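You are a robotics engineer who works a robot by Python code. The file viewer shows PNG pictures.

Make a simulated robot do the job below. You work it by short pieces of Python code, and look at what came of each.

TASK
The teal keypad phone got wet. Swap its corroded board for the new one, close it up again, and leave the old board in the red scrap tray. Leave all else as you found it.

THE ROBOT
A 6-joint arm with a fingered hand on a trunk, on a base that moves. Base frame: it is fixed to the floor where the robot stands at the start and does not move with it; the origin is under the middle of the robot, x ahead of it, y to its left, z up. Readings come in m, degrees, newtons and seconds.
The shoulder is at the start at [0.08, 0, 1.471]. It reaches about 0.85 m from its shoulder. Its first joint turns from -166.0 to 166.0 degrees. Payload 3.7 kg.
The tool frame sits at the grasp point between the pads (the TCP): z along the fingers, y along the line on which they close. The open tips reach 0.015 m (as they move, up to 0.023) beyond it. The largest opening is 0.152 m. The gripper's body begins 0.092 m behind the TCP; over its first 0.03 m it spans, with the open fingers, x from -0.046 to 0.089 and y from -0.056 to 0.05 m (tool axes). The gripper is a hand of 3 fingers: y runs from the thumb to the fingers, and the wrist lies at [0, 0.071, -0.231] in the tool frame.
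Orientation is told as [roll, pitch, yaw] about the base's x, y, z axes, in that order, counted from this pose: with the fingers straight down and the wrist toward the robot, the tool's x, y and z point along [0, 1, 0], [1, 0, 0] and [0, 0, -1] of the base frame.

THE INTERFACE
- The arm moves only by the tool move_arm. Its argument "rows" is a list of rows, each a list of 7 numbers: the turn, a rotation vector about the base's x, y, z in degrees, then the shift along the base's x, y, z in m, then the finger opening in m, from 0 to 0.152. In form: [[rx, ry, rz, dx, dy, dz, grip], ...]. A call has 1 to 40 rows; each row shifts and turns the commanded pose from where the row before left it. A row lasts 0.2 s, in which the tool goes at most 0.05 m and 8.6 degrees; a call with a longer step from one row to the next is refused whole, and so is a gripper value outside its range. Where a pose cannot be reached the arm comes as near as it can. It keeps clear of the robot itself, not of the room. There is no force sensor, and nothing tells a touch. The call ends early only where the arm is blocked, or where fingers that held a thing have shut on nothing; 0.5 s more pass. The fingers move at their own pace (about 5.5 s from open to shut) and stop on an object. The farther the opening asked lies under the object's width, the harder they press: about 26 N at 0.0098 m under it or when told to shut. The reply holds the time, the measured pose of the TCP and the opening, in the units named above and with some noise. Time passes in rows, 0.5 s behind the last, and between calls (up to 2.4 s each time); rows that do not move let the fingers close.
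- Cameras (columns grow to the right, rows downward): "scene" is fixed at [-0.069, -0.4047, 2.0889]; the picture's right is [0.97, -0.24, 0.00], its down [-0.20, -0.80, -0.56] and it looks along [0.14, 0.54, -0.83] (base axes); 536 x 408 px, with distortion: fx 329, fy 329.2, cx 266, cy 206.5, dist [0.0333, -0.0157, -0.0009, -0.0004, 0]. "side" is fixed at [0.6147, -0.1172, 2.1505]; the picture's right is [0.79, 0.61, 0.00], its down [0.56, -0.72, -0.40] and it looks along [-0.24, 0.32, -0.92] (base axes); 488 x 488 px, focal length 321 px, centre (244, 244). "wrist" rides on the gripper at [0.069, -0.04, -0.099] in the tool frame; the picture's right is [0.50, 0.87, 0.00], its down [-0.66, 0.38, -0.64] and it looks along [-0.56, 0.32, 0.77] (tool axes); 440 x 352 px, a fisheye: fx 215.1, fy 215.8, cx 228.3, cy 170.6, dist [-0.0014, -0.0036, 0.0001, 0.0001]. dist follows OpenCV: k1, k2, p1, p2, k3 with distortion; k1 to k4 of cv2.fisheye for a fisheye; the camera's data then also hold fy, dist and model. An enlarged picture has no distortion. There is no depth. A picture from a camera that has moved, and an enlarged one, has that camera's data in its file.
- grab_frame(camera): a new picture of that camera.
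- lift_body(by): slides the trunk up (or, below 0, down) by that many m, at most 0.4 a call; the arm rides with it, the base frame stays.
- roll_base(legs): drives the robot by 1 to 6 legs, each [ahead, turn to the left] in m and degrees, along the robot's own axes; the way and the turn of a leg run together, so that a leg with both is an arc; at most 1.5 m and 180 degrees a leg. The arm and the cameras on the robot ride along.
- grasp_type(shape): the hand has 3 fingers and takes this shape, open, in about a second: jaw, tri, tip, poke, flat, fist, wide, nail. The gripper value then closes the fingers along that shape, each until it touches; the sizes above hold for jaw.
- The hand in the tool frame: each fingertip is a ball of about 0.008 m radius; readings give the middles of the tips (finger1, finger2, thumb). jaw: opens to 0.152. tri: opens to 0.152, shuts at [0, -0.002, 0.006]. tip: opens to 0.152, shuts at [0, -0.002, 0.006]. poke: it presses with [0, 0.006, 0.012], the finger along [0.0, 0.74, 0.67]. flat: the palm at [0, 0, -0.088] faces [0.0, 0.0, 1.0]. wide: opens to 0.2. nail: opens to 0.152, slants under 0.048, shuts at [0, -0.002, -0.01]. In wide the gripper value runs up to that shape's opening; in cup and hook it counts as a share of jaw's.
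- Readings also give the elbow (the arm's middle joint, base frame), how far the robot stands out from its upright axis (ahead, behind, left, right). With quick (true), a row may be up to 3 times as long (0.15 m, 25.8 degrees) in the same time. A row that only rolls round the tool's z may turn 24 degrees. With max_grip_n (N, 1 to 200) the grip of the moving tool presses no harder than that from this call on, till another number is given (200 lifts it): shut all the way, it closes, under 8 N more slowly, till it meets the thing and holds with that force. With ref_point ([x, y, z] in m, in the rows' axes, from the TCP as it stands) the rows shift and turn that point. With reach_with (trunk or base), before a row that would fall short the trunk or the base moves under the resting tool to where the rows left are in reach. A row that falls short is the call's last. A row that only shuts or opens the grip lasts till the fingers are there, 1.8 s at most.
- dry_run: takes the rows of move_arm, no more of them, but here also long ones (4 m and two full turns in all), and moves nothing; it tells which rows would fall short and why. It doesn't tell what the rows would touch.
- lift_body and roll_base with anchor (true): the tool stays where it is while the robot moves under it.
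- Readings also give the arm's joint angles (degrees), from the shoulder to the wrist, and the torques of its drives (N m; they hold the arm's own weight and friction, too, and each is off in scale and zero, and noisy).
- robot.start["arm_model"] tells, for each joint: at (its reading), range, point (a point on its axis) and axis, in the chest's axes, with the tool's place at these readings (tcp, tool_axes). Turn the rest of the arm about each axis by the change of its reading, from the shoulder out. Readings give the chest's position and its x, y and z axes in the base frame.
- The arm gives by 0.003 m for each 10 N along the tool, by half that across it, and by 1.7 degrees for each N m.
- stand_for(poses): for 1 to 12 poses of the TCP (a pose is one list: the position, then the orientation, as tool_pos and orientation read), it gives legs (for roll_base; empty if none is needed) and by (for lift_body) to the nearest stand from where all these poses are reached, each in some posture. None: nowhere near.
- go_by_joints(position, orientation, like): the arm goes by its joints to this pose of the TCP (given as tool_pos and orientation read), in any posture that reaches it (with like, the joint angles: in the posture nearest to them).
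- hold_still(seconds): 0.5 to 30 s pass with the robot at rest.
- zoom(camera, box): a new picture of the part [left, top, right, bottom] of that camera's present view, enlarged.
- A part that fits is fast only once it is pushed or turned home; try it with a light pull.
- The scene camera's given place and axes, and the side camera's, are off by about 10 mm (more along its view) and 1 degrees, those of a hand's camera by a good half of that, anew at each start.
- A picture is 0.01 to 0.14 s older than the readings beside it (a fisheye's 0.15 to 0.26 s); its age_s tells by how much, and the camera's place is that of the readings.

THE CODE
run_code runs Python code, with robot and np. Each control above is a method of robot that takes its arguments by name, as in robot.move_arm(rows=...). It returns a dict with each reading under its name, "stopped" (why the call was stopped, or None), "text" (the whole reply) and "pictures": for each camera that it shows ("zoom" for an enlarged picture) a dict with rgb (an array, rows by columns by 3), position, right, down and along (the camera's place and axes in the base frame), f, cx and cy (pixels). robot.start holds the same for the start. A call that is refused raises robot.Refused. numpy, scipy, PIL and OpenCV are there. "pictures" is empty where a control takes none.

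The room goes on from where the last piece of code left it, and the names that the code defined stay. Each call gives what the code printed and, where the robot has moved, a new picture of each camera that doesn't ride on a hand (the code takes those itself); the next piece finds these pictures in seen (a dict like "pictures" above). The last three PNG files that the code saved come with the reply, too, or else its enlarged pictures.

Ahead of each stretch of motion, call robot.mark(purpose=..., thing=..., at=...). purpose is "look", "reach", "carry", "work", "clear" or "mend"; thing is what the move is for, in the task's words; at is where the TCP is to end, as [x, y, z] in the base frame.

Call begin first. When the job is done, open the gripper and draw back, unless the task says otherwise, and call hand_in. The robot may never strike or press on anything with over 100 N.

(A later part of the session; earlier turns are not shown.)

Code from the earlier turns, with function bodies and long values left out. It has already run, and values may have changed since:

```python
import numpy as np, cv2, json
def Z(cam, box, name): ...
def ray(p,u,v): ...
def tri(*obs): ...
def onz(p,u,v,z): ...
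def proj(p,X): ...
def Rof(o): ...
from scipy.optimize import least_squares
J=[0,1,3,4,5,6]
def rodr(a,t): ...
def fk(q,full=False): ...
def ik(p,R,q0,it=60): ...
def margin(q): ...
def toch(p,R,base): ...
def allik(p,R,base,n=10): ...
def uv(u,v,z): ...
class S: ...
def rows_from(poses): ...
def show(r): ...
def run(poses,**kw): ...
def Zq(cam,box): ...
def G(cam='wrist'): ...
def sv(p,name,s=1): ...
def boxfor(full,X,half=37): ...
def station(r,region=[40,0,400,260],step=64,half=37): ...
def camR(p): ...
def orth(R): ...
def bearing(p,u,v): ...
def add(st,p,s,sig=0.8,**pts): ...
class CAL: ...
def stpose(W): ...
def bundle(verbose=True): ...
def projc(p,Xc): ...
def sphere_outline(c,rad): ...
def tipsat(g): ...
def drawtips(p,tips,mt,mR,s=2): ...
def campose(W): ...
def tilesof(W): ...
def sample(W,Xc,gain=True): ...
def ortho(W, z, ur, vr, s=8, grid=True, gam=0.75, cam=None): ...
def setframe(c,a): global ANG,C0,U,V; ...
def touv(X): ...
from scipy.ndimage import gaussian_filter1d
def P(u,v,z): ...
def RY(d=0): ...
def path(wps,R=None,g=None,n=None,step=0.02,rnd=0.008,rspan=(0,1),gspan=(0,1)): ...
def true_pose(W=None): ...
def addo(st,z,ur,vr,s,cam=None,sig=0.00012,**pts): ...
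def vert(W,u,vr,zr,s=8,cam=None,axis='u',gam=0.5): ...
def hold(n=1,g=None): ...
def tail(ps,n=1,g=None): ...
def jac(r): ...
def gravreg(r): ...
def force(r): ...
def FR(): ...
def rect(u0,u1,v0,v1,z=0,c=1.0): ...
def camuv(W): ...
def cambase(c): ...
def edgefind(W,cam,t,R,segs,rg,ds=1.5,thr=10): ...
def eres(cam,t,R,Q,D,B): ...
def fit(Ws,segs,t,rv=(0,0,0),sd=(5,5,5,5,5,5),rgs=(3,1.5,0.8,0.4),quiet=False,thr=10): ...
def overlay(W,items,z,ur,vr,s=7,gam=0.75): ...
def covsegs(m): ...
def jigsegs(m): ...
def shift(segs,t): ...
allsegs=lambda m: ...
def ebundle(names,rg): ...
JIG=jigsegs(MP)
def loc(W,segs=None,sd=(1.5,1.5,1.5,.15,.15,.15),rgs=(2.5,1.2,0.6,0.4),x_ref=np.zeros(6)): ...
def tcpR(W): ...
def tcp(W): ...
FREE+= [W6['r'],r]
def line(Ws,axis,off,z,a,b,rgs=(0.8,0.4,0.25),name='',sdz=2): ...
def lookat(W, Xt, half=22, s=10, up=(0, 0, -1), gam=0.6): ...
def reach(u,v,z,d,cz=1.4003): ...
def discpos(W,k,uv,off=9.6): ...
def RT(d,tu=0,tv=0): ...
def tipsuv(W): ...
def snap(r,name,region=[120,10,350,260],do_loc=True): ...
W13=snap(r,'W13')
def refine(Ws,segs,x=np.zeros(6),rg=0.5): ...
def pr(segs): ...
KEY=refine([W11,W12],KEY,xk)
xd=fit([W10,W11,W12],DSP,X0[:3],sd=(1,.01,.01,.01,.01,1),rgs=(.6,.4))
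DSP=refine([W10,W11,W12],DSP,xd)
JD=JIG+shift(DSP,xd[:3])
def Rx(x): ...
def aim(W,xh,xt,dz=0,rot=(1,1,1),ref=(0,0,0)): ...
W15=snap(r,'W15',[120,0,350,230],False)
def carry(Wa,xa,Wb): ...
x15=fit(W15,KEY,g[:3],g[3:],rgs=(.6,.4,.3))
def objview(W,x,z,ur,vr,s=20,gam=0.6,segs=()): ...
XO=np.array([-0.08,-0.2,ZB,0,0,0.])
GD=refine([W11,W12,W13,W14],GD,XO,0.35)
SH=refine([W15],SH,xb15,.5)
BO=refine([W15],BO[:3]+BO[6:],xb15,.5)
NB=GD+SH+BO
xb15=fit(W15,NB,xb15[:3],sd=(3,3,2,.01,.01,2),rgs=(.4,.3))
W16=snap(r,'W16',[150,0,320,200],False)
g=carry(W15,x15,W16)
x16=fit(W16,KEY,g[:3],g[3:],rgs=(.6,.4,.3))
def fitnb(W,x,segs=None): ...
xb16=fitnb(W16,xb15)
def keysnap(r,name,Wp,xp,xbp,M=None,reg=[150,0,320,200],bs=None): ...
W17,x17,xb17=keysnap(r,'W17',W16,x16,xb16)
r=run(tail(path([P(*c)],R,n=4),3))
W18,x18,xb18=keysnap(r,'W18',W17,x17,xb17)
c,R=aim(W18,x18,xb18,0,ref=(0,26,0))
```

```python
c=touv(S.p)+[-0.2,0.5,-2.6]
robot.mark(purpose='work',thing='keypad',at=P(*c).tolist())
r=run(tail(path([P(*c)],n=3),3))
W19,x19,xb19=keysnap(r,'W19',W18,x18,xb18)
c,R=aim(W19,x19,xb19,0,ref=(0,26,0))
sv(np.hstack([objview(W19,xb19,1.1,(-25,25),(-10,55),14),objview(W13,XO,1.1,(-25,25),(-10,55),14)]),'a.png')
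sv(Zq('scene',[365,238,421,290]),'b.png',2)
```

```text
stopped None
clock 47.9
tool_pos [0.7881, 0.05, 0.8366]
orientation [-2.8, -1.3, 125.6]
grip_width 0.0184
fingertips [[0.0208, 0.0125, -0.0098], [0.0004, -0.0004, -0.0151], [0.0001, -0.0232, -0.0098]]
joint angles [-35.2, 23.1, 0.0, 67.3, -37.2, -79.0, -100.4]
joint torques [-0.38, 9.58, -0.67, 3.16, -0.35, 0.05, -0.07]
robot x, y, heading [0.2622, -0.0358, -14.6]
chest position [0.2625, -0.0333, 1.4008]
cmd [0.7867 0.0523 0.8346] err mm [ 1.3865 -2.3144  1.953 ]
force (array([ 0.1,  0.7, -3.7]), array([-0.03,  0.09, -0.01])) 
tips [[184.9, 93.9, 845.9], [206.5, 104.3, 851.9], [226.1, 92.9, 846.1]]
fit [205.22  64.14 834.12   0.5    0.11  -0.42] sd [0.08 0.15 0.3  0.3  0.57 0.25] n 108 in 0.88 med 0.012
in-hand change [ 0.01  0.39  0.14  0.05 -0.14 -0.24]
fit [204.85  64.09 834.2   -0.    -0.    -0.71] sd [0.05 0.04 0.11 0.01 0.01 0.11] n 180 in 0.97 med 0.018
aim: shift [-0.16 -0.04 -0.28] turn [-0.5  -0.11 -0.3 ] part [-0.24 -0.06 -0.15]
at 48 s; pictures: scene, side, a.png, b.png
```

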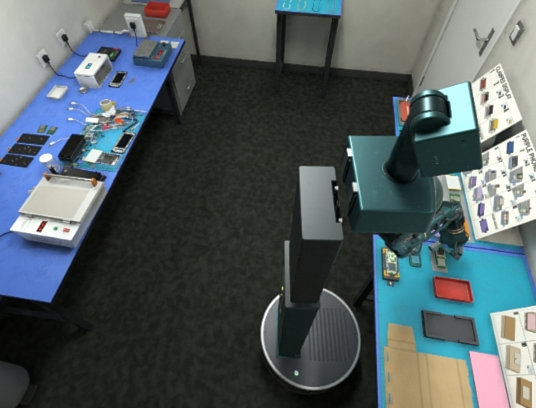

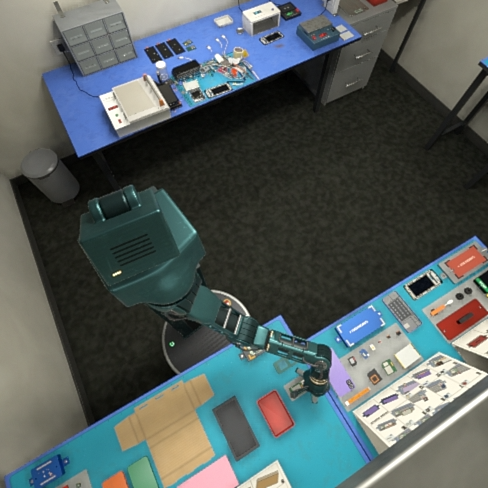

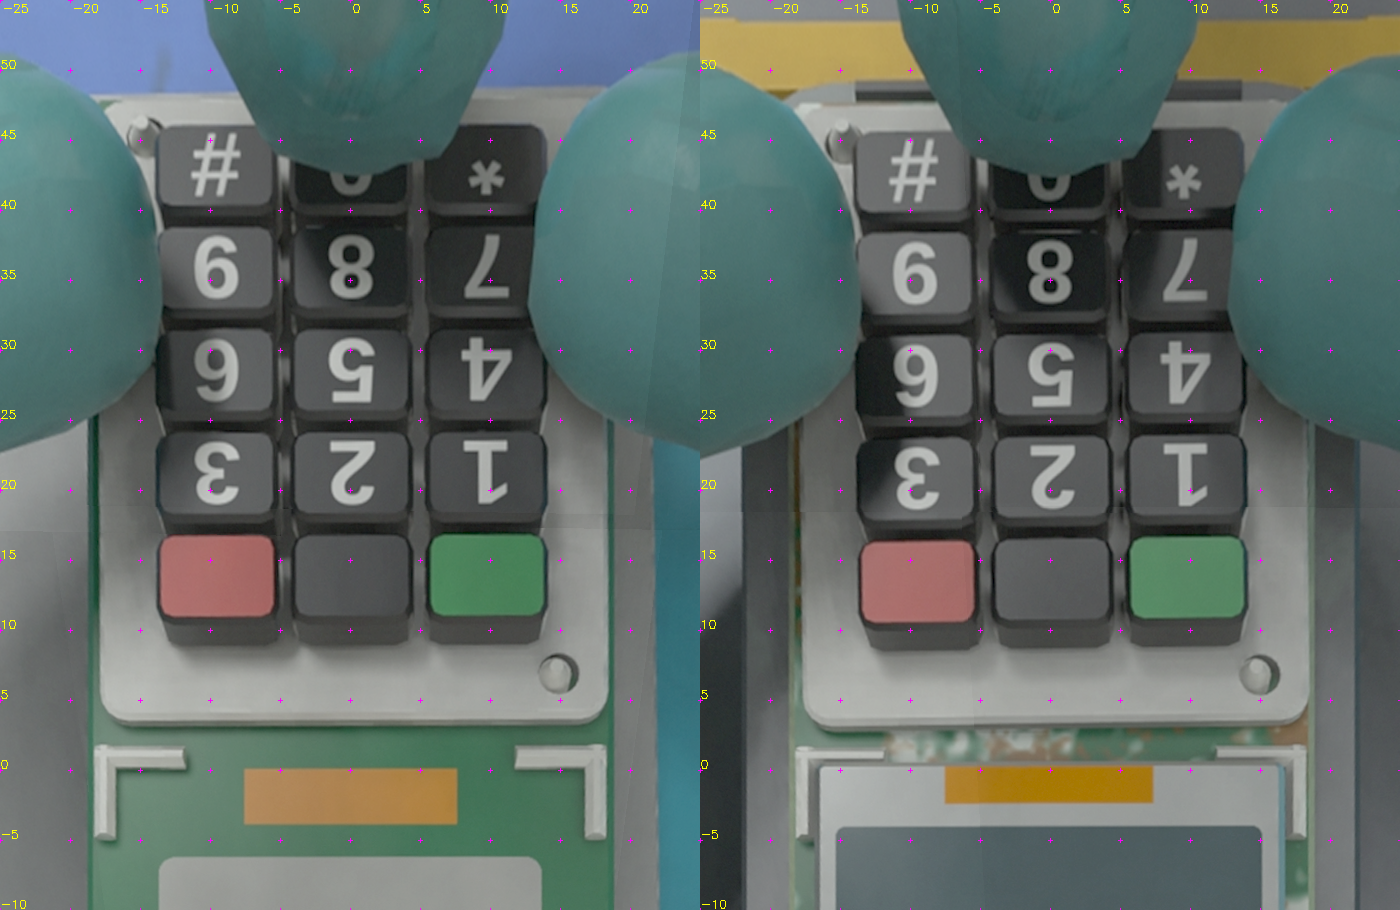

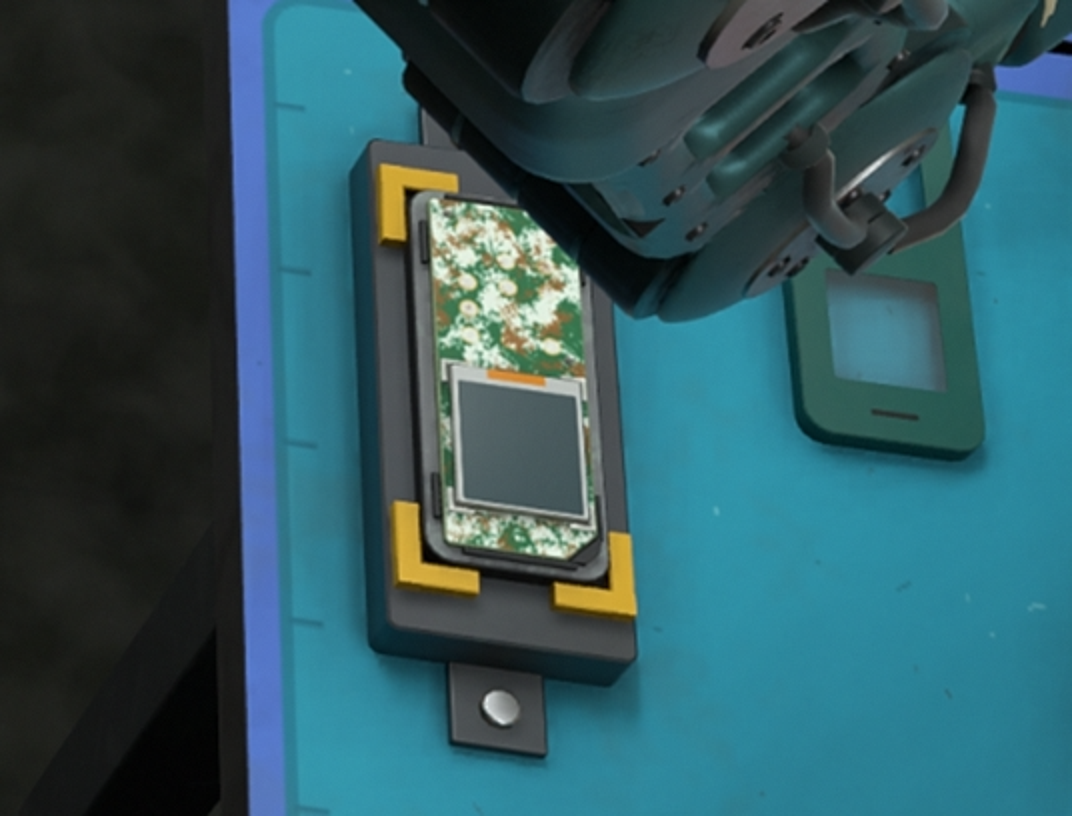

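```python
def pinchoff(R,rr,zz=-9.7):
    t=np.array([.866*rr/2,(rr/2-rr)/2,zz]);return FR().T@R@t
RD=RT(-30,16,-0.5);cD=np.array([-0.1,-19.6,857.5])-pinchoff(RD,27);print(cD)
def reachR(c,R,cz=1.4008):
    q,e=ik(*toch(P(*c),R,[0.2628,-0.0332,-14.6,cz]),[-30,20,0,80,-30,-80,-110],80);return np.round(q[J]).astype(int).tolist(),int(margin(q)),round(e,4)
print(reachR(cD,RD),reachR(cD+[0,0,30],RD),reachR(cD+[205,63,-14],RD))
c=touv(S.p)
robot.mark(purpose='clear',thing='keypad',at=P(c[0],c[1],856).tolist())
r=run([(P(c[0],c[1],c[2]+1.8),S.R,0.047)]*3)
W20=snap(r,'W20',[150,0,320,200],False);xb20=fitnb(W20,xb19);x20=fit(W20,KEY,xb20[:3],xb20[3:],rgs=(1,.6,.4,.3))
sv(W20['full'],'a.png',2)
```

```text
[ -0.033   -3.9496 851.8971]
([-44, -22, 122, -31, -83, -94], 24, np.float64(0.0)) ([-44, -22, 128, -30, -89, -97], 18, np.float64(0.0)) ([-24, 11, 86, -24, -71, -110], 43, np.float64(0.0))
stopped None
clock 49.0
tool_pos [0.7882, 0.0505, 0.834]
orientation [-2.7, -1.4, 125.6]
grip_width 0.0497
fingertips [[0.0311, 0.0181, -0.0052], [-0.024, 0.0138, -0.0102], [0.0001, -0.0337, -0.0101]]
joint angles [-35.3, 23.0, 0.0, 67.4, -37.1, -79.0, -100.3]
joint torques [-0.21, 10.78, -0.84, 4.17, -0.67, 0.11, -0.05]
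robot x, y, heading [0.2622, -0.0358, -14.6]
chest position [0.2629, -0.0331, 1.4008]
cmd [0.7867 0.0523 0.8364] err mm [ 1.4865 -1.8144 -2.447 ]
force (array([ 0.2,  0.2, -0.4]), array([-0.01,  0.03, -0.01])) 
tips [[174.6, 88.1, 839.2], [207.0, 132.4, 846.8], [234.9, 87.1, 844.3]]
fit [205.27  63.73 833.52   0.    -0.    -0.92] sd [0.05 0.04 0.11 0.01 0.01 0.11] n 179 in 1.0 med 0.013
fit [205.58  63.65 833.68  -0.13   0.01  -0.53] sd [0.08 0.14 0.29 0.24 0.46 0.23] n 110 in 0.98 med 0.014
at 49 s; pictures: scene, side, a.png
```

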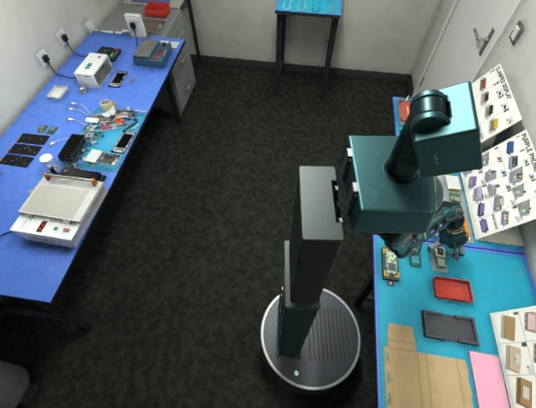

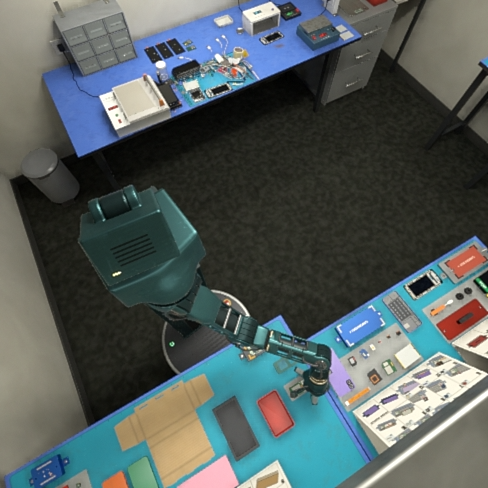

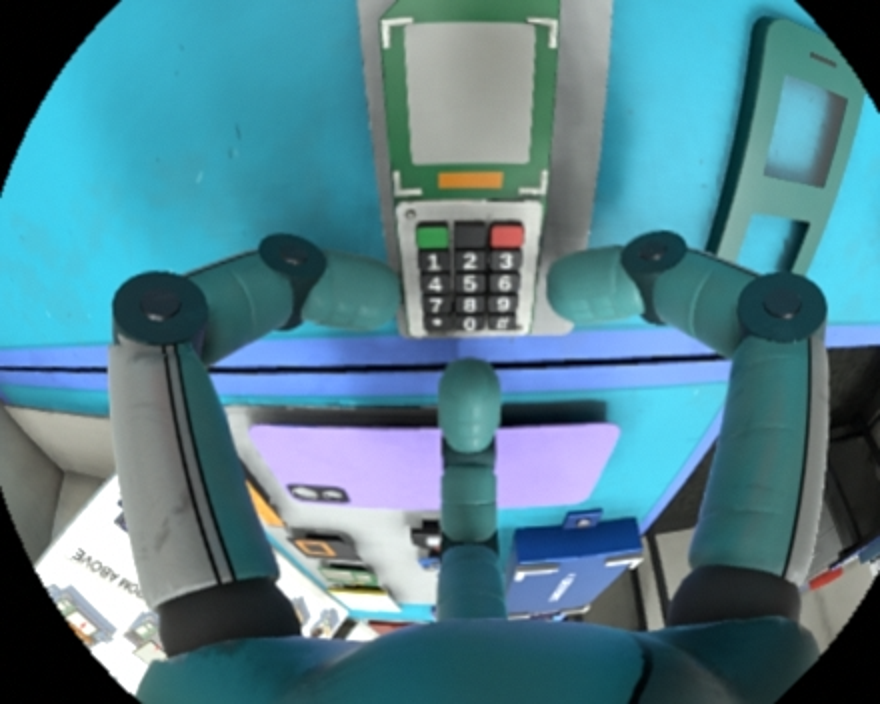

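```python
FREE+=[W17['r'],W20['r']]
robot.mark(purpose='reach',thing='screen',at=P(*cD).tolist())
r=run(tail(path([P(c[0],c[1],862),P(c[0]-40,c[1]-20,878),P(cD[0]+25,cD[1]+10,878),P(cD[0],cD[1],872),P(cD[0],cD[1],cD[2]+8)],RD,0.047,step=0.03,rspan=(0.15,0.9)),3));FREE.append(r)
W21=snap(r,'W21',[130,20,340,260],False);loc(W21,JD)
print(tipsuv(W21));sv(W21['full'],'a.png',2)
```

```text
stopped None
clock 52.3
tool_pos [0.5536, 0.0299, 0.8611]
orientation [-14.1, -7.8, 127.9]
grip_width 0.0481
fingertips [[0.0278, 0.0165, -0.01], [-0.0268, 0.0159, -0.0106], [0.0, -0.0325, -0.0094]]
joint angles [-43.6, -22.4, 0.0, 124.2, -30.2, -84.6, -94.7]
joint torques [-0.01, 0.34, -0.67, 4.35, -0.52, 0.21, -0.07]
robot x, y, heading [0.2622, -0.0358, -14.6]
chest position [0.2628, -0.0332, 1.4008]
cmd [0.5557 0.0308 0.8599] err mm [-2.0953 -0.9379  1.2029]
force (array([-0. , -0.1,  0.2]), array([0.01, 0.06, 0.01])) 
tips [[-30.1, -22.3, 866.5], [-2.1, 22.5, 880.3], [26.3, -22.7, 866.0]]
fit [ -2.36  -3.46 863.05  -0.01   0.07   0.15] sd [0.05 0.1  0.11 0.05 0.11 0.04] n 227 in 0.88 med 0.057
  reading [ -1.79  -4.45 861.43] true tcp [ -1.23  -5.43 859.8   14.19   7.76 -29.3 ] cmd [ -0.03  -3.95 859.9 ]
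[[-29.5 -23.3 864.9]
 [ -1.5  21.6 878.6]
 [ 26.8 -23.8 864.4]]
at 52 s; pictures: scene, side, a.png
```

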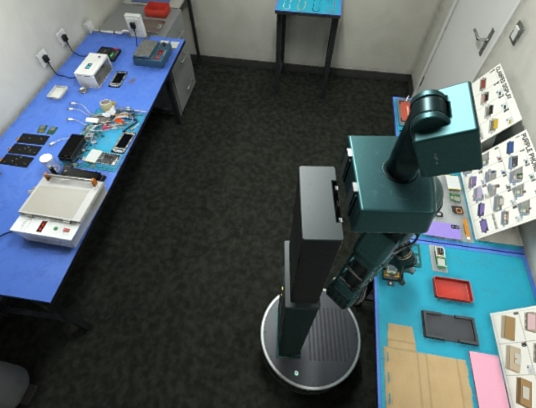

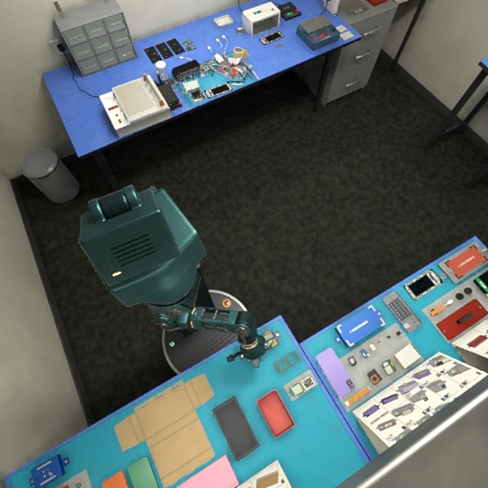

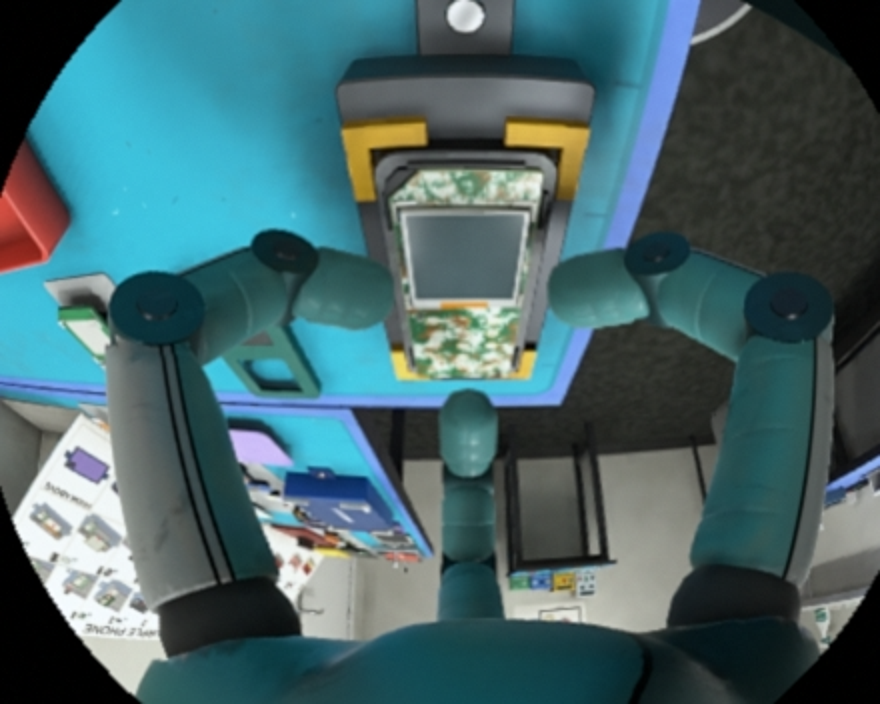

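```python
c=touv(S.p)+[1.1,1.0,-7.9]
r=run(tail(path([P(*c)],RT(-30.3,16,-0.7),n=3),3))
W22=snap(r,'W22',[130,20,340,230],False);loc(W22,JD);print(tipsuv(W22))
```

```text
stopped None
clock 53.6
tool_pos [0.5554, 0.0293, 0.8512]
orientation [-14.4, -7.5, 128.0]
grip_width 0.0481
fingertips [[0.0278, 0.0165, -0.01], [-0.0268, 0.0159, -0.0106], [0.0, -0.0325, -0.0094]]
joint angles [-43.6, -22.4, 0.0, 122.2, -30.7, -82.5, -93.6]
joint torques [-0.22, -0.37, -0.82, 4.39, -0.57, 0.21, -0.06]
robot x, y, heading [0.2622, -0.0358, -14.6]
chest position [0.2629, -0.0332, 1.4008]
cmd [0.5571 0.0313 0.852 ] err mm [-1.6969 -2.0334 -0.7971]
force (array([-0.7, -0.6,  0.3]), array([ 0.1 , -0.08,  0.02])) 
tips [[-27.6, -23.8, 854.9], [0.3, 21.1, 868.9], [28.8, -24.2, 854.9]]
fit [  0.45  -6.88 849.12   0.02   0.07   0.11] sd [0.04 0.11 0.1  0.07 0.1  0.04] n 228 in 0.86 med 0.052
  reading [  0.75  -5.92 850.06] true tcp [  1.06  -4.95 851.    14.38   7.27 -29.29] cmd [  1.07  -2.95 852.  ]
[[-27.3 -22.8 855.8]
 [  0.6  22.1 869.8]
 [ 29.  -23.3 855.9]]
at 54 s; pictures: scene, side, 540_zoom.png, 541_zoom.png, 542_zoom.png
```

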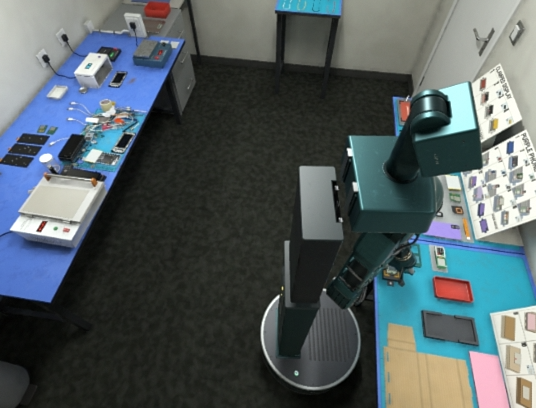

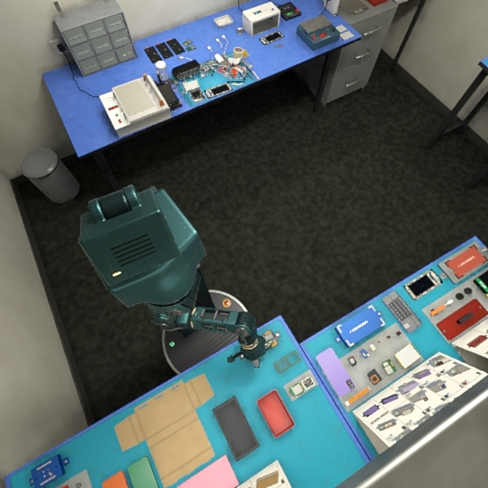

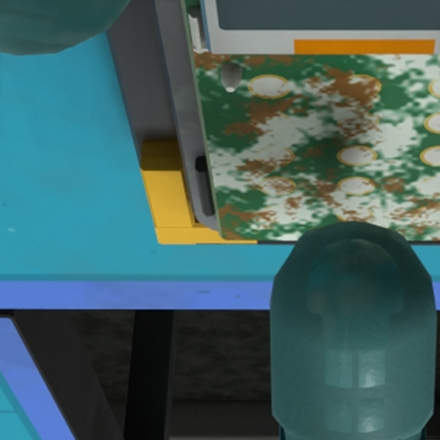

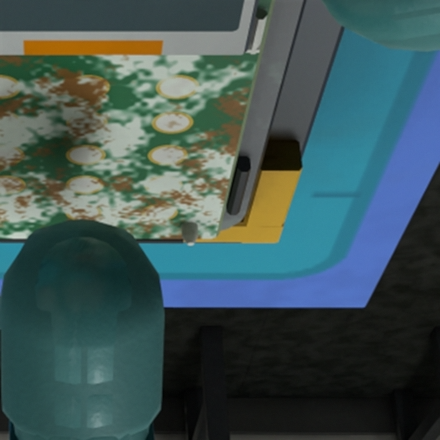

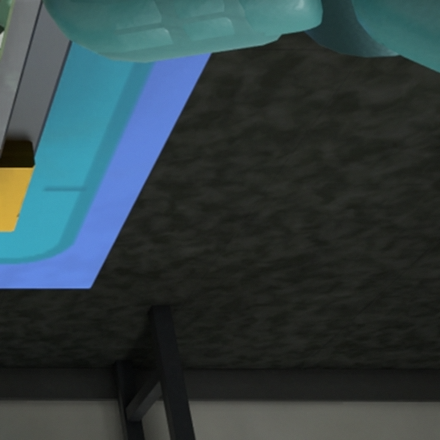

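```python
c=touv(S.p)+[-0.6,0.5,0.9]
r=run([(P(*c),S.R,0.047),(P(*c),S.R,0.0),(P(*c),S.R,0.0),(P(*c),S.R,0.0)],max_grip_n=8)
W23=snap(r,'W23',[130,20,340,230],False);loc(W23,JIG);print(tipsuv(W23));x23=fit(W23,DSP,xd[:3],sd=(2,2,1,1,1,2),rgs=(1,.6,.4))
sv(lookat(W23,(10,-6,-3),40,12),'b.png')
```

```text
stopped None
clock 56.9
tool_pos [0.5576, 0.0315, 0.8525]
orientation [-14.5, -7.3, 128.1]
grip_width 0.0229
fingertips [[0.0246, 0.0143, -0.01], [0.0007, 0.0004, -0.0151], [-0.0003, -0.0258, -0.0108]]
joint angles [-44.0, -22.3, 0.0, 122.3, -30.8, -83.0, -93.4]
joint torques [-0.49, -0.07, -0.74, 4.29, -0.35, 0.25, -0.01]
robot x, y, heading [0.2622, -0.0358, -14.6]
chest position [0.2629, -0.0334, 1.4008]
cmd [0.5567 0.032  0.8529] err mm [ 0.8624 -0.5268 -0.3971]
force (array([-1. ,  0.4, -0.3]), array([ 0.06, -0.06, -0.01])) 
tips [[-24.0, -19.1, 858.5], [-0.0, -7.4, 867.5], [23.2, -18.1, 860.3]]
fit [  0.77  -3.85 854.23   0.05  -0.03  -0.02] sd [0.06 0.09 0.12 0.1  0.14 0.04] n 96 in 0.84 med 0.026
  reading [  0.87  -2.81 853.15] true tcp [  0.98  -1.76 852.07  14.34   7.39 -29.24] cmd [  0.47  -2.45 852.9 ]
[[-23.8 -18.  857.5]
 [  0.1  -6.3 866.5]
 [ 23.3 -17.  859.2]]
fit [ -0.7   -0.81 848.71   0.73   0.02   0.43] sd [0.09 0.24 0.19 0.3  0.6  0.26] n 85 in 0.82 med 0.029
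at 57 s; pictures: scene, side, b.png
```

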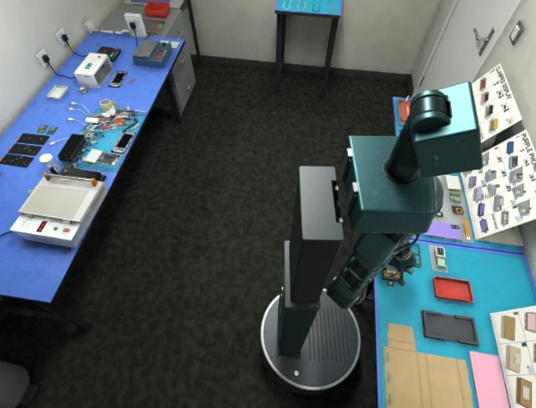

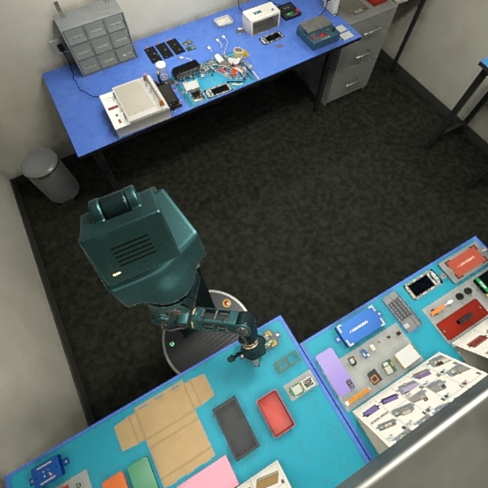

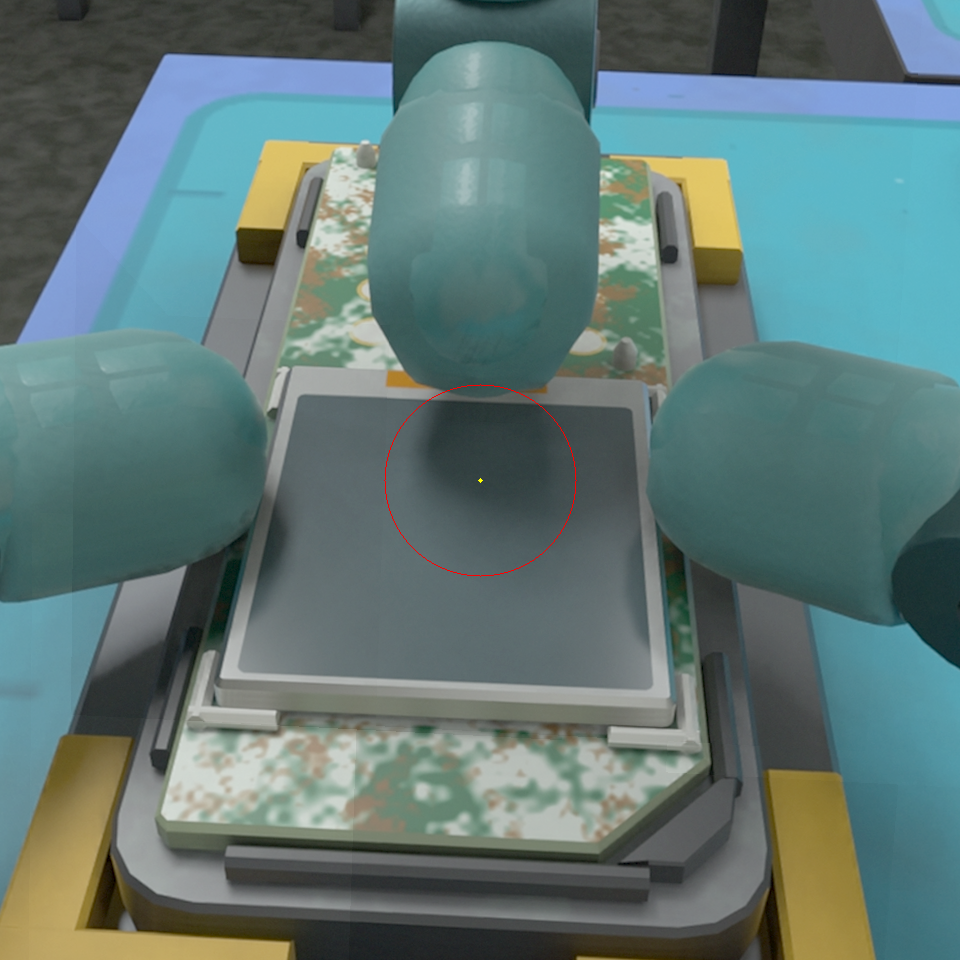

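```python
c=touv(S.p)
robot.mark(purpose='carry',thing='screen',at=P(c[0],c[1],872).tolist())
r=run(tail([(P(c[0],c[1],z),S.R,0.0) for z in (854.5,857.5,862,868,872)],3));FREE.append(r)
W24=snap(r,'W24',[130,0,340,230],False);loc(W24,JIG);g=carry(W23,x23,W24);x24=fit(W24,DSP,g[:3],g[3:],rgs=(1.5,1,.6,.4));print(g)
sv(W24['full'],'a.png',2);sv(overlay(W24,[(DSP,x24)],x24[2]+2.8,(-40,40),(-80,30),8),'b.png')
```

```text
stopped None
clock 58.6
tool_pos [0.5582, 0.031, 0.8708]
orientation [-14.3, -7.4, 128.0]
grip_width 0.0228
fingertips [[0.0246, 0.0144, -0.0109], [0.0007, 0.0004, -0.0151], [-0.0003, -0.0258, -0.0108]]
joint angles [-44.1, -21.8, 0.0, 126.2, -30.6, -86.8, -95.5]
joint torques [0.08, 0.03, -0.82, 4.17, -0.54, 0.27, -0.05]
robot x, y, heading [0.2622, -0.0358, -14.6]
chest position [0.2629, -0.0332, 1.4008]
cmd [0.5567 0.032  0.872 ] err mm [ 1.4624 -1.0268 -1.2   ]
force (array([ 0.1, -0.2, -0.5]), array([0.08, 0.01, 0.02])) 
tips [[-24.4, -18.9, 878.4], [-0.4, -6.9, 886.6], [22.9, -17.5, 879.3]]
fit [  0.08  -2.12 873.03   0.11  -0.06   0.13] sd [0.1  0.09 0.13 0.09 0.13 0.04] n 104 in 0.93 med 0.035
  reading [  0.53  -2.35 872.19] true tcp [  0.99  -2.58 871.34  14.25   7.35 -29.25] cmd [  0.47  -2.45 872.  ]
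fit [ -0.98  -3.05 869.02  -2.88  -2.55   0.22] sd [0.15 0.33 0.27 0.31 0.76 0.32] n 95 in 0.67 med 0.125
[ -0.6868  -1.6295 867.9754   0.635    0.0296   0.4267]
at 59 s; pictures: scene, side, a.png, b.png
```

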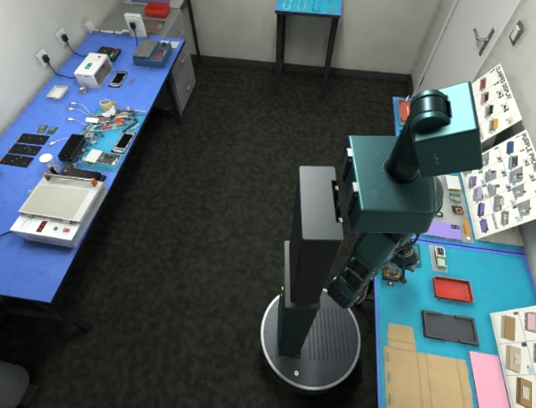

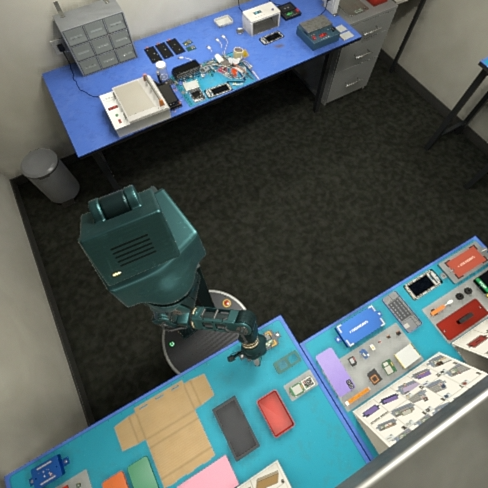

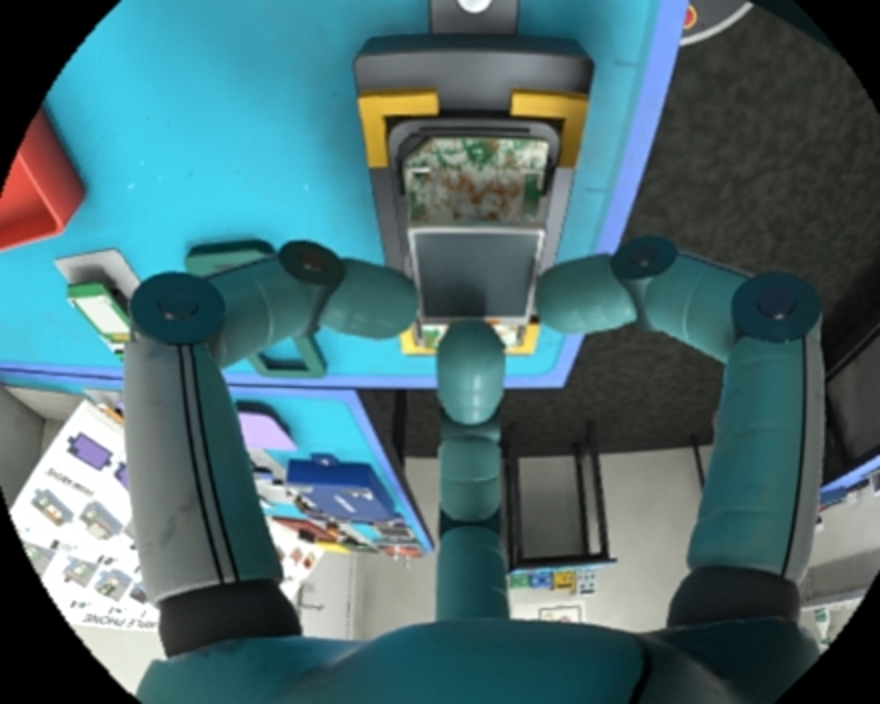

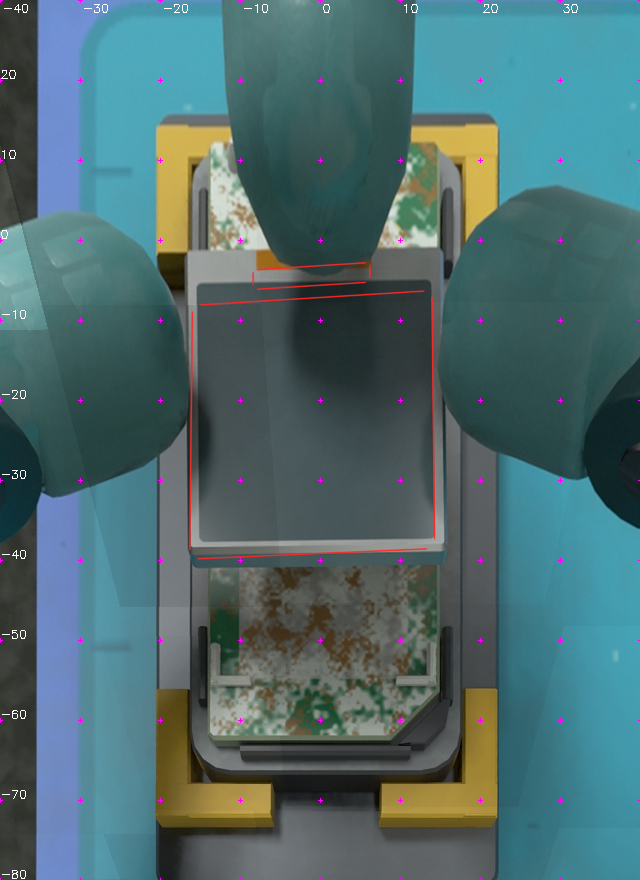

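```python
def score(W,segs,x):
    c=camuv(W);Q,D,B,I=edgefind(W,c,x[:3],Rx(x),segs,0.3);e=eres(c,x[:3],Rx(x),Q,D,B);return float(np.exp(-(e/0.08)**2).sum())
def mfit(W,segs,g,spread=(1,1,1),n=14,sd=(5,5,5,5,5,5)):
    best=None;rs=np.random.RandomState(1)
    for i in range(n):
        t=g[:3]+(rs.randn(3)*spread if i else 0)
        try:x=fit(W,segs,t,g[3:],sd=sd,rgs=(1,.6,.35),quiet=True);s=score(W,segs,x)
        except Exception as e:continue
        if best is None or s>best[0]:best=(s,x)
    return fit(W,segs,best[1][:3],best[1][3:],sd=sd,rgs=(.3,))
DS2=DSP[:6]
x24=mfit(W24,DS2,g+[0,0,1,0,0,0]);x23=mfit(W23,DS2,x23)
sv(overlay(W24,[(DS2,x24)],x24[2]+2.8,(-40,40),(-60,10),8),'b.png')
```

```text
fit [ -1.21  -1.96 869.76  -2.73  -0.44   0.39] sd [0.1  0.25 0.18 0.23 0.44 0.24] n 84 in 0.96 med 0.009
fit [ -1.1   -1.58 851.4    0.51  -0.12   0.39] sd [0.1  0.23 0.17 0.25 0.46 0.25] n 82 in 0.98 med 0.013
at 59 s; pictures: b.png
```

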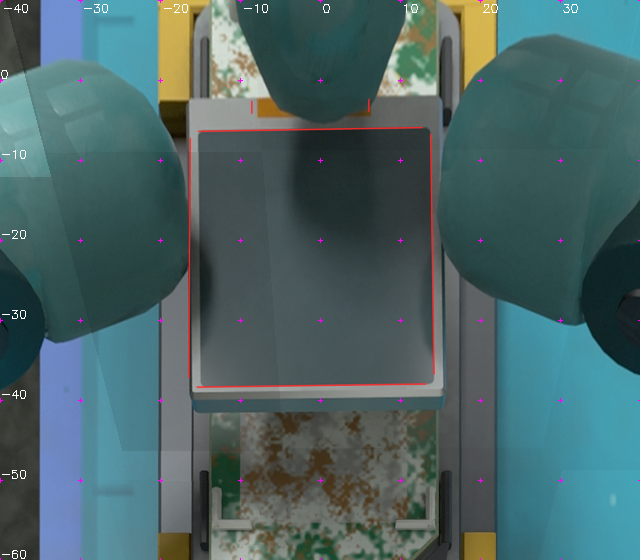

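```python
POL={}
def edgefind(W,cam,t,R,segs,rg,ds=1.5,thr=10):
    o,Rc=cam;Q=[];D=[];I=[];pol=POL.get(id(segs))
    for i,(a,b) in enumerate(segs):
        a=np.array(a,float);b=np.array(b,float);L=np.linalg.norm(b-a)
        for s in np.linspace(0,1,max(2,int(L/ds)+1)):Q.append(a+s*(b-a));D.append((b-a)/L);I.append(i)
    Q=np.array(Q);D=np.array(D);I=np.array(I);Xc=(Q@R.T+t-o)@Rc;Dc=D@R.T@Rc
    N=np.cross(Xc,Dc);N/=np.linalg.norm(N,axis=1)[:,None];st=0.05;ts=np.arange(-rg-.3,rg+.3001,st)
    G3=np.concatenate([Xc[:,None]+ts[None,:,None]*N[:,None]+k*Dc[:,None] for k in (-.3,0,.3)])
    im=sample(W,G3).astype(float).reshape(3,len(Q),len(ts),3).mean(0)
    gr=gaussian_filter1d(np.sqrt(im*100),2,axis=1,order=1)/st;g=np.linalg.norm(gr,axis=2)
    if pol is not None:
        sg=np.sign(((np.array(pol,float)[I]@R.T@Rc)*N).sum(1));g=np.where(gr.sum(2)*sg[:,None]>=0,g,0)
    g2=g*np.exp(-0.5*(ts/(1.2*rg))**2);k=np.clip(g2[:,5:-5].argmax(1)+5,1,len(ts)-2);ar=np.arange(len(Q))
    y0,y1,y2=g[ar,k-1],g[ar,k],g[ar,k+1];off=np.clip(0.5*(y0-y2)/np.minimum(y0-2*y1+y2,-1e-6),-1,1)
    B=Xc+(ts[k]+off*st)[:,None]*N;ok=y1>thr
    return Q[ok],D[ok],B[ok],I[ok]
OUT=[(0,-1,0),(0,1,0),(-1,0,0),(1,0,0)];INW=[tuple(-np.array(o)) for o in OUT]
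POL[id(DS2)]=OUT+OUT[2:];POL[id(SH)]=INW+INW
GDP=[(1,0,0),(1,0,0),(0,1,0),(0,-1,0),(-1,0,0),(-1,0,0),(0,1,0),(0,-1,0)]
POL[id(NB)]=GDP+INW+INW+[(0,0,0)]*4
x22=fit(W22,DS2,xd[:3],rgs=(1.5,1,.6,.35));x23=fit(W23,DS2,xd[:3],rgs=(1.5,1,.6,.35));g=carry(W23,x23,W24);print(g);x24=fit(W24,DS2,g[:3],g[3:],rgs=(2,1,.6,.35))
sv(overlay(W24,[(DS2,x24)],x24[2]+2.8,(-40,40),(-60,10),8),'b.png')
```

```text
fit [ -0.02  -0.5  848.45  -0.12  -0.2   -0.07] sd [0.08 0.23 0.16 0.23 0.42 0.21] n 84 in 1.0 med 0.004
fit [ -0.3   -0.05 850.88   6.02  -1.    -0.66] sd [0.17 0.37 0.26 0.39 0.66 0.47] n 81 in 0.78 med 0.043
[ -0.2843  -0.8676 870.1465   5.9243  -0.9925  -0.6568]
fit [ -0.14  -4.01 871.92   2.28  -2.27  -1.98] sd [0.16 0.44 0.31 0.42 0.62 0.45] n 74 in 0.66 med 0.111
at 59 s; pictures: b.png
```

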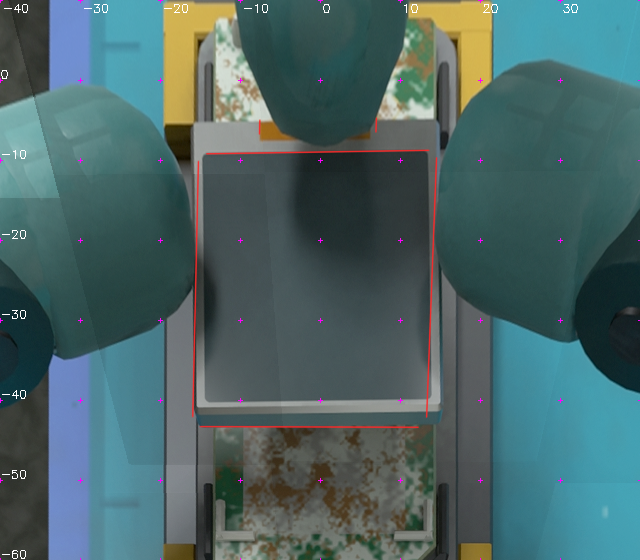

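```python
def pnp(W,z,ur,vr,s,pix,obj,x0):
    o=camuv(W)[0];X=np.array([[ur[0]+a/s,vr[1]-b/s,z] for a,b in pix]);d=X-o;d/=np.linalg.norm(d,axis=1)[:,None];obj=np.array(obj,float)
    def f(x):
        v=obj@Rx(x).T+x[:3]-o;return np.r_[(v-d*(v*d).sum(1)[:,None]).ravel()/0.15,x[3:]/10]
    so=least_squares(f,np.r_[x0[:3],0,0,0]);print('pnp',np.round(so.x,2),so.cost);return so.x
GC=[(-14.98,-4.64,2.8),(14.97,-4.64,2.8),(14.97,-38.01,2.8),(-14.98,-38.01,2.8)]
g=pnp(W24,x24[2]+2.8,(-40,40),(-60,10),8,[(203,153.5),(428,150.5),(430,398.5),(204,402)],GC,x24)
x24=fit(W24,DS2,g[:3],g[3:],rgs=(.5,.3));g=carry(W24,x24,W23);x23=fit(W23,DS2,g[:3],g[3:],rgs=(.7,.5,.3));print(g)
sv(np.hstack([overlay(W,[(DS2,x)],x[2]+2.8,(-40,40),(-60,10),8) for W,x in ((W23,x23),(W24,x24))]),'b.png')
```

```text
pnp [ -0.83   1.75 867.19  -0.64  -0.41   0.37] 0.0676218877637909
fit [ -0.88   1.55 867.34  -0.64  -0.12   0.72] sd [0.09 0.23 0.17 0.23 0.42 0.22] n 84 in 0.99 med 0.006
fit [ -0.72   2.27 848.42  -0.07  -0.08   0.43] sd [0.08 0.23 0.17 0.23 0.43 0.21] n 84 in 0.99 med 0.005
[ -0.8878   2.3743 848.0773  -0.5465  -0.136    0.7168]
at 59 s; pictures: b.png
```

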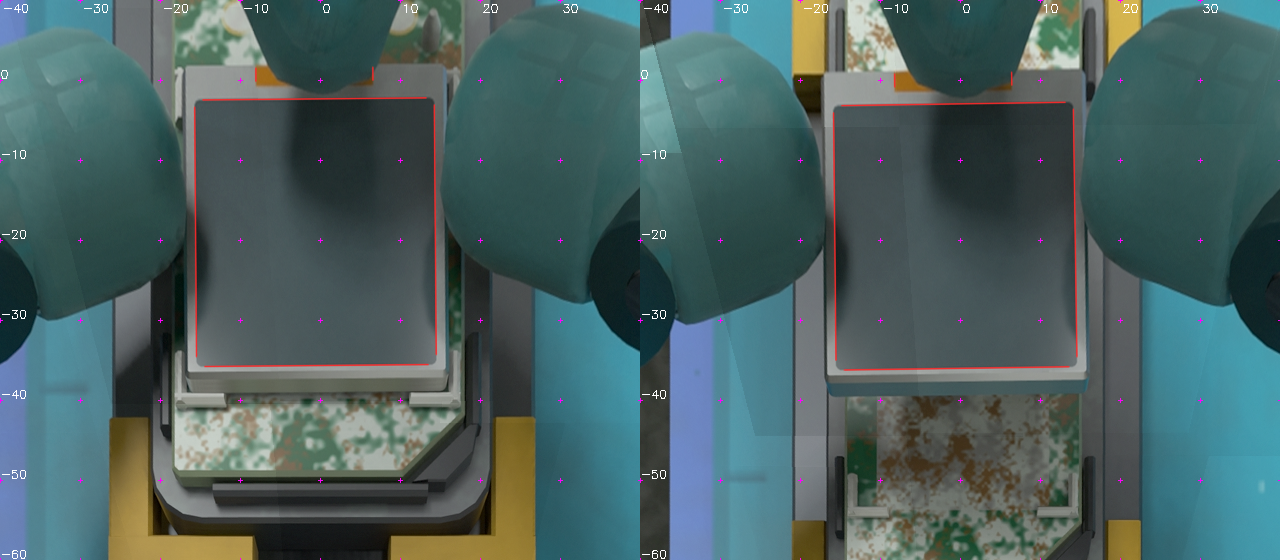

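```python
W24['cmd']=(W24['cmd'][0]+[0,0,0],W24['cmd'][1])
xbN=np.array([205.3,63.5,834.0,0,0,-0.9])
p24=tcpR(W24)[0];W24['cmd']=(p24.copy(),W24['cmd'][1])
c,R=aim(W24,x24,xbN,6.5,ref=(0,-20,0))
robot.mark(purpose='carry',thing='screen',at=P(c[0],c[1],c[2]-6.5).tolist())
r=run(tail(path([P(40,10,876),P(c[0]-25,c[1]-8,872),P(c[0],c[1],858),P(*c)],R,step=0.026),3));FREE.append(r)
W25=snap(r,'W25',[140,20,330,230],False);g=carry(W24,x24,W25);x25=fit(W25,DS2,g[:3],g[3:],rgs=(1,.6,.3));print(x25-g)
sv(W25['full'],'a.png',2);sv(objview(W25,xbN,0,(-28,28),(-60,20),12,segs=NB),'b.png')
```

```text
aim: shift [206.07  61.85 -26.89] turn [ 0.64  0.12 -1.62] part [205.61  61.95 -33.56]
stopped None
clock 62.3
tool_pos [0.7732, 0.0074, 0.8438]
orientation [-14.9, -7.8, 126.3]
grip_width 0.0222
fingertips [[0.0252, 0.0138, -0.0091], [0.0007, 0.0004, -0.0151], [0.0001, -0.0241, -0.0096]]
joint angles [-23.7, 11.3, 0.0, 86.6, -24.0, -72.3, -108.7]
joint torques [-0.24, 8.17, -0.72, 4.55, -0.44, 0.35, -0.03]
robot x, y, heading [0.2622, -0.0358, -14.6]
chest position [0.2629, -0.0332, 1.4008]
cmd [0.7711 0.0089 0.8445] err mm [ 2.0995 -1.4556 -0.6531]
force (array([-0.3, -0.1,  0.1]), array([ 0.03, -0.05, -0.01])) 
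tips [[183.1, 43.4, 847.9], [207.2, 54.7, 858.0], [228.5, 44.3, 849.6]]
fit [205.77  63.79 839.23  -0.31  -2.9   -0.49] sd [0.08 0.24 0.17 0.23 0.42 0.21] n 83 in 1.0 med 0.004
[-0.7439  0.1487 -0.5081 -0.4411 -2.8443  0.5491]
at 62 s; pictures: scene, side, a.png, b.png
```

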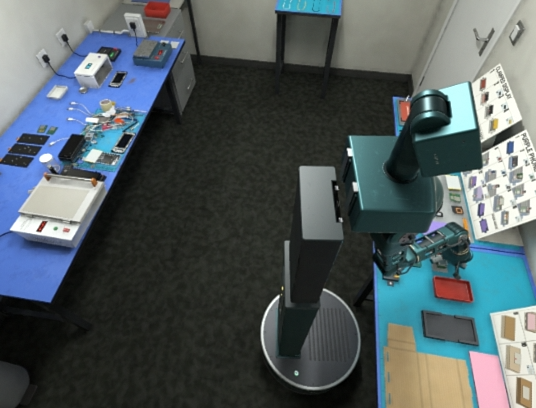

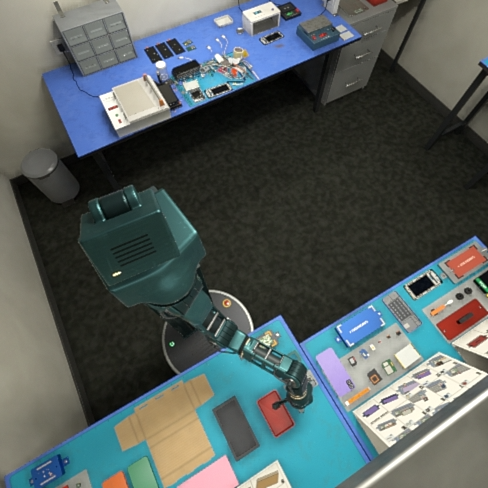

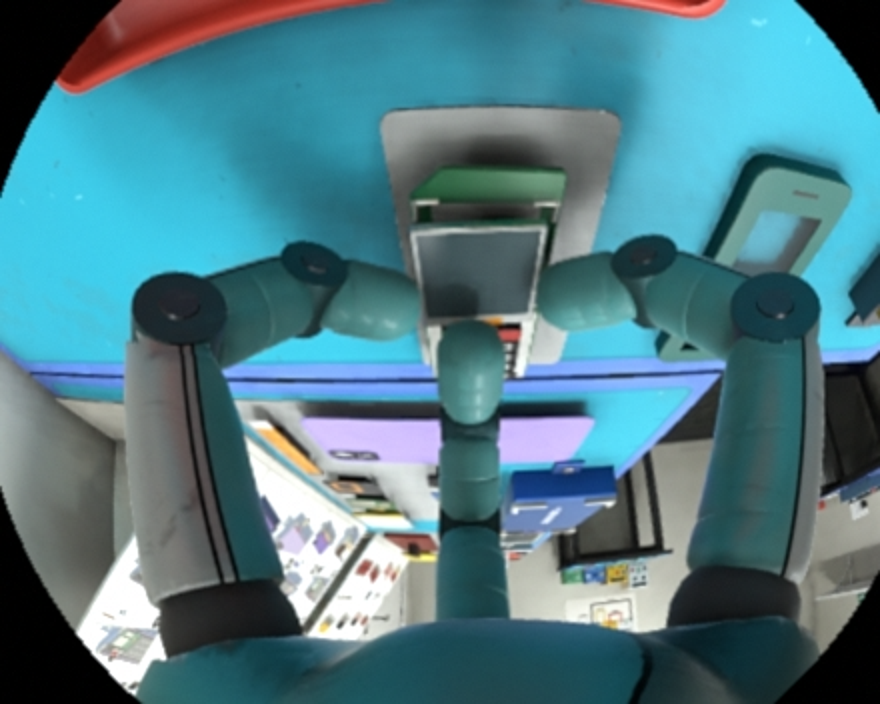

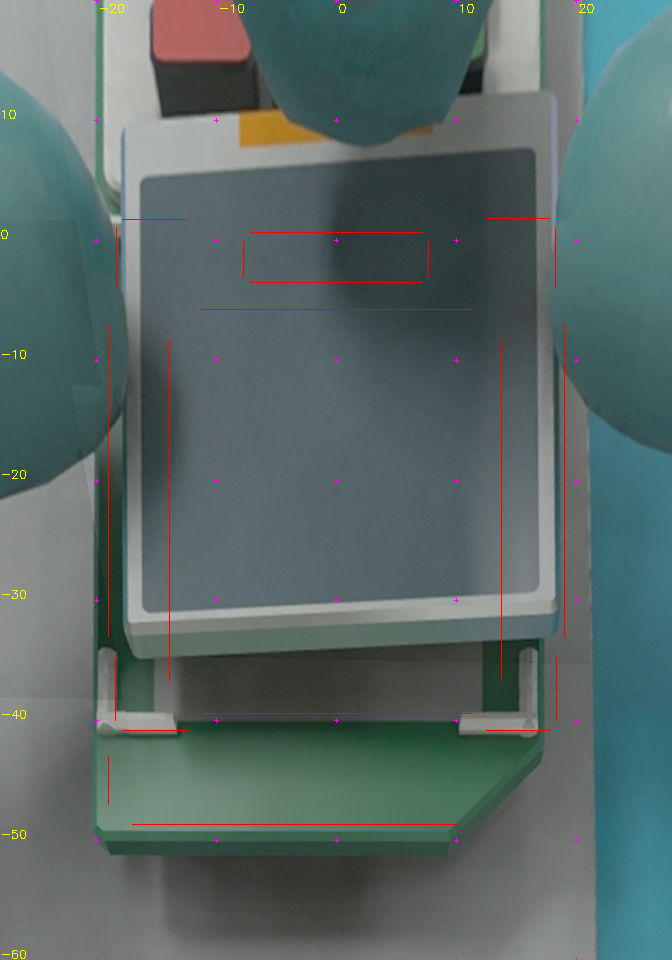

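```python
NT=[((-10,-39.45,0),(10,-39.45,0)),((-13.85,-38,0),(-13.85,-35.5,0)),((13.83,-38,0),(13.83,-35.5,0)),((-18.97,-47.5,-.4),(-18.97,-42,-.4)),((-18.97,-33,-.4),(-18.97,-24,-.4)),((18.99,-40.5,-.4),(18.99,-33,-.4)),((-17,-48.35,0),(9,-48.35,0)),((-18.97,16,-.4),(-18.97,46,-.4)),((18.99,16,-.4),(18.99,46,-.4))]
POL[id(NT)]=[(0,1,0),(1,0,0),(-1,0,0),(-1,0,0),(-1,0,0),(1,0,0),(0,1,0),(-1,0,0),(1,0,0)]
POL[id(NT)][0]=(0,0,0)
xb25=fit(W25,NT,xbN[:3]+[-1.4,0,-.6],xbN[3:],sd=(3,3,3,.01,.01,2),rgs=(.8,.5,.3),thr=6)
sv(objview(W25,xb25,0,(-28,28),(-55,55),10,segs=NT),'b.png')
c,R=aim(W25,x25,xb25,2.5,ref=(0,-20,0))
```

```text
fit [203.9   63.04 833.38  -0.    -0.    -1.1 ] sd [0.04 0.13 0.16 0.01 0.01 0.07] n 95 in 0.83 med 0.023
aim: shift [-1.69 -0.8  -3.51] turn [ 0.34  2.9  -0.6 ] part [-2.07 -0.74 -5.96]
at 62 s; pictures: b.png
```

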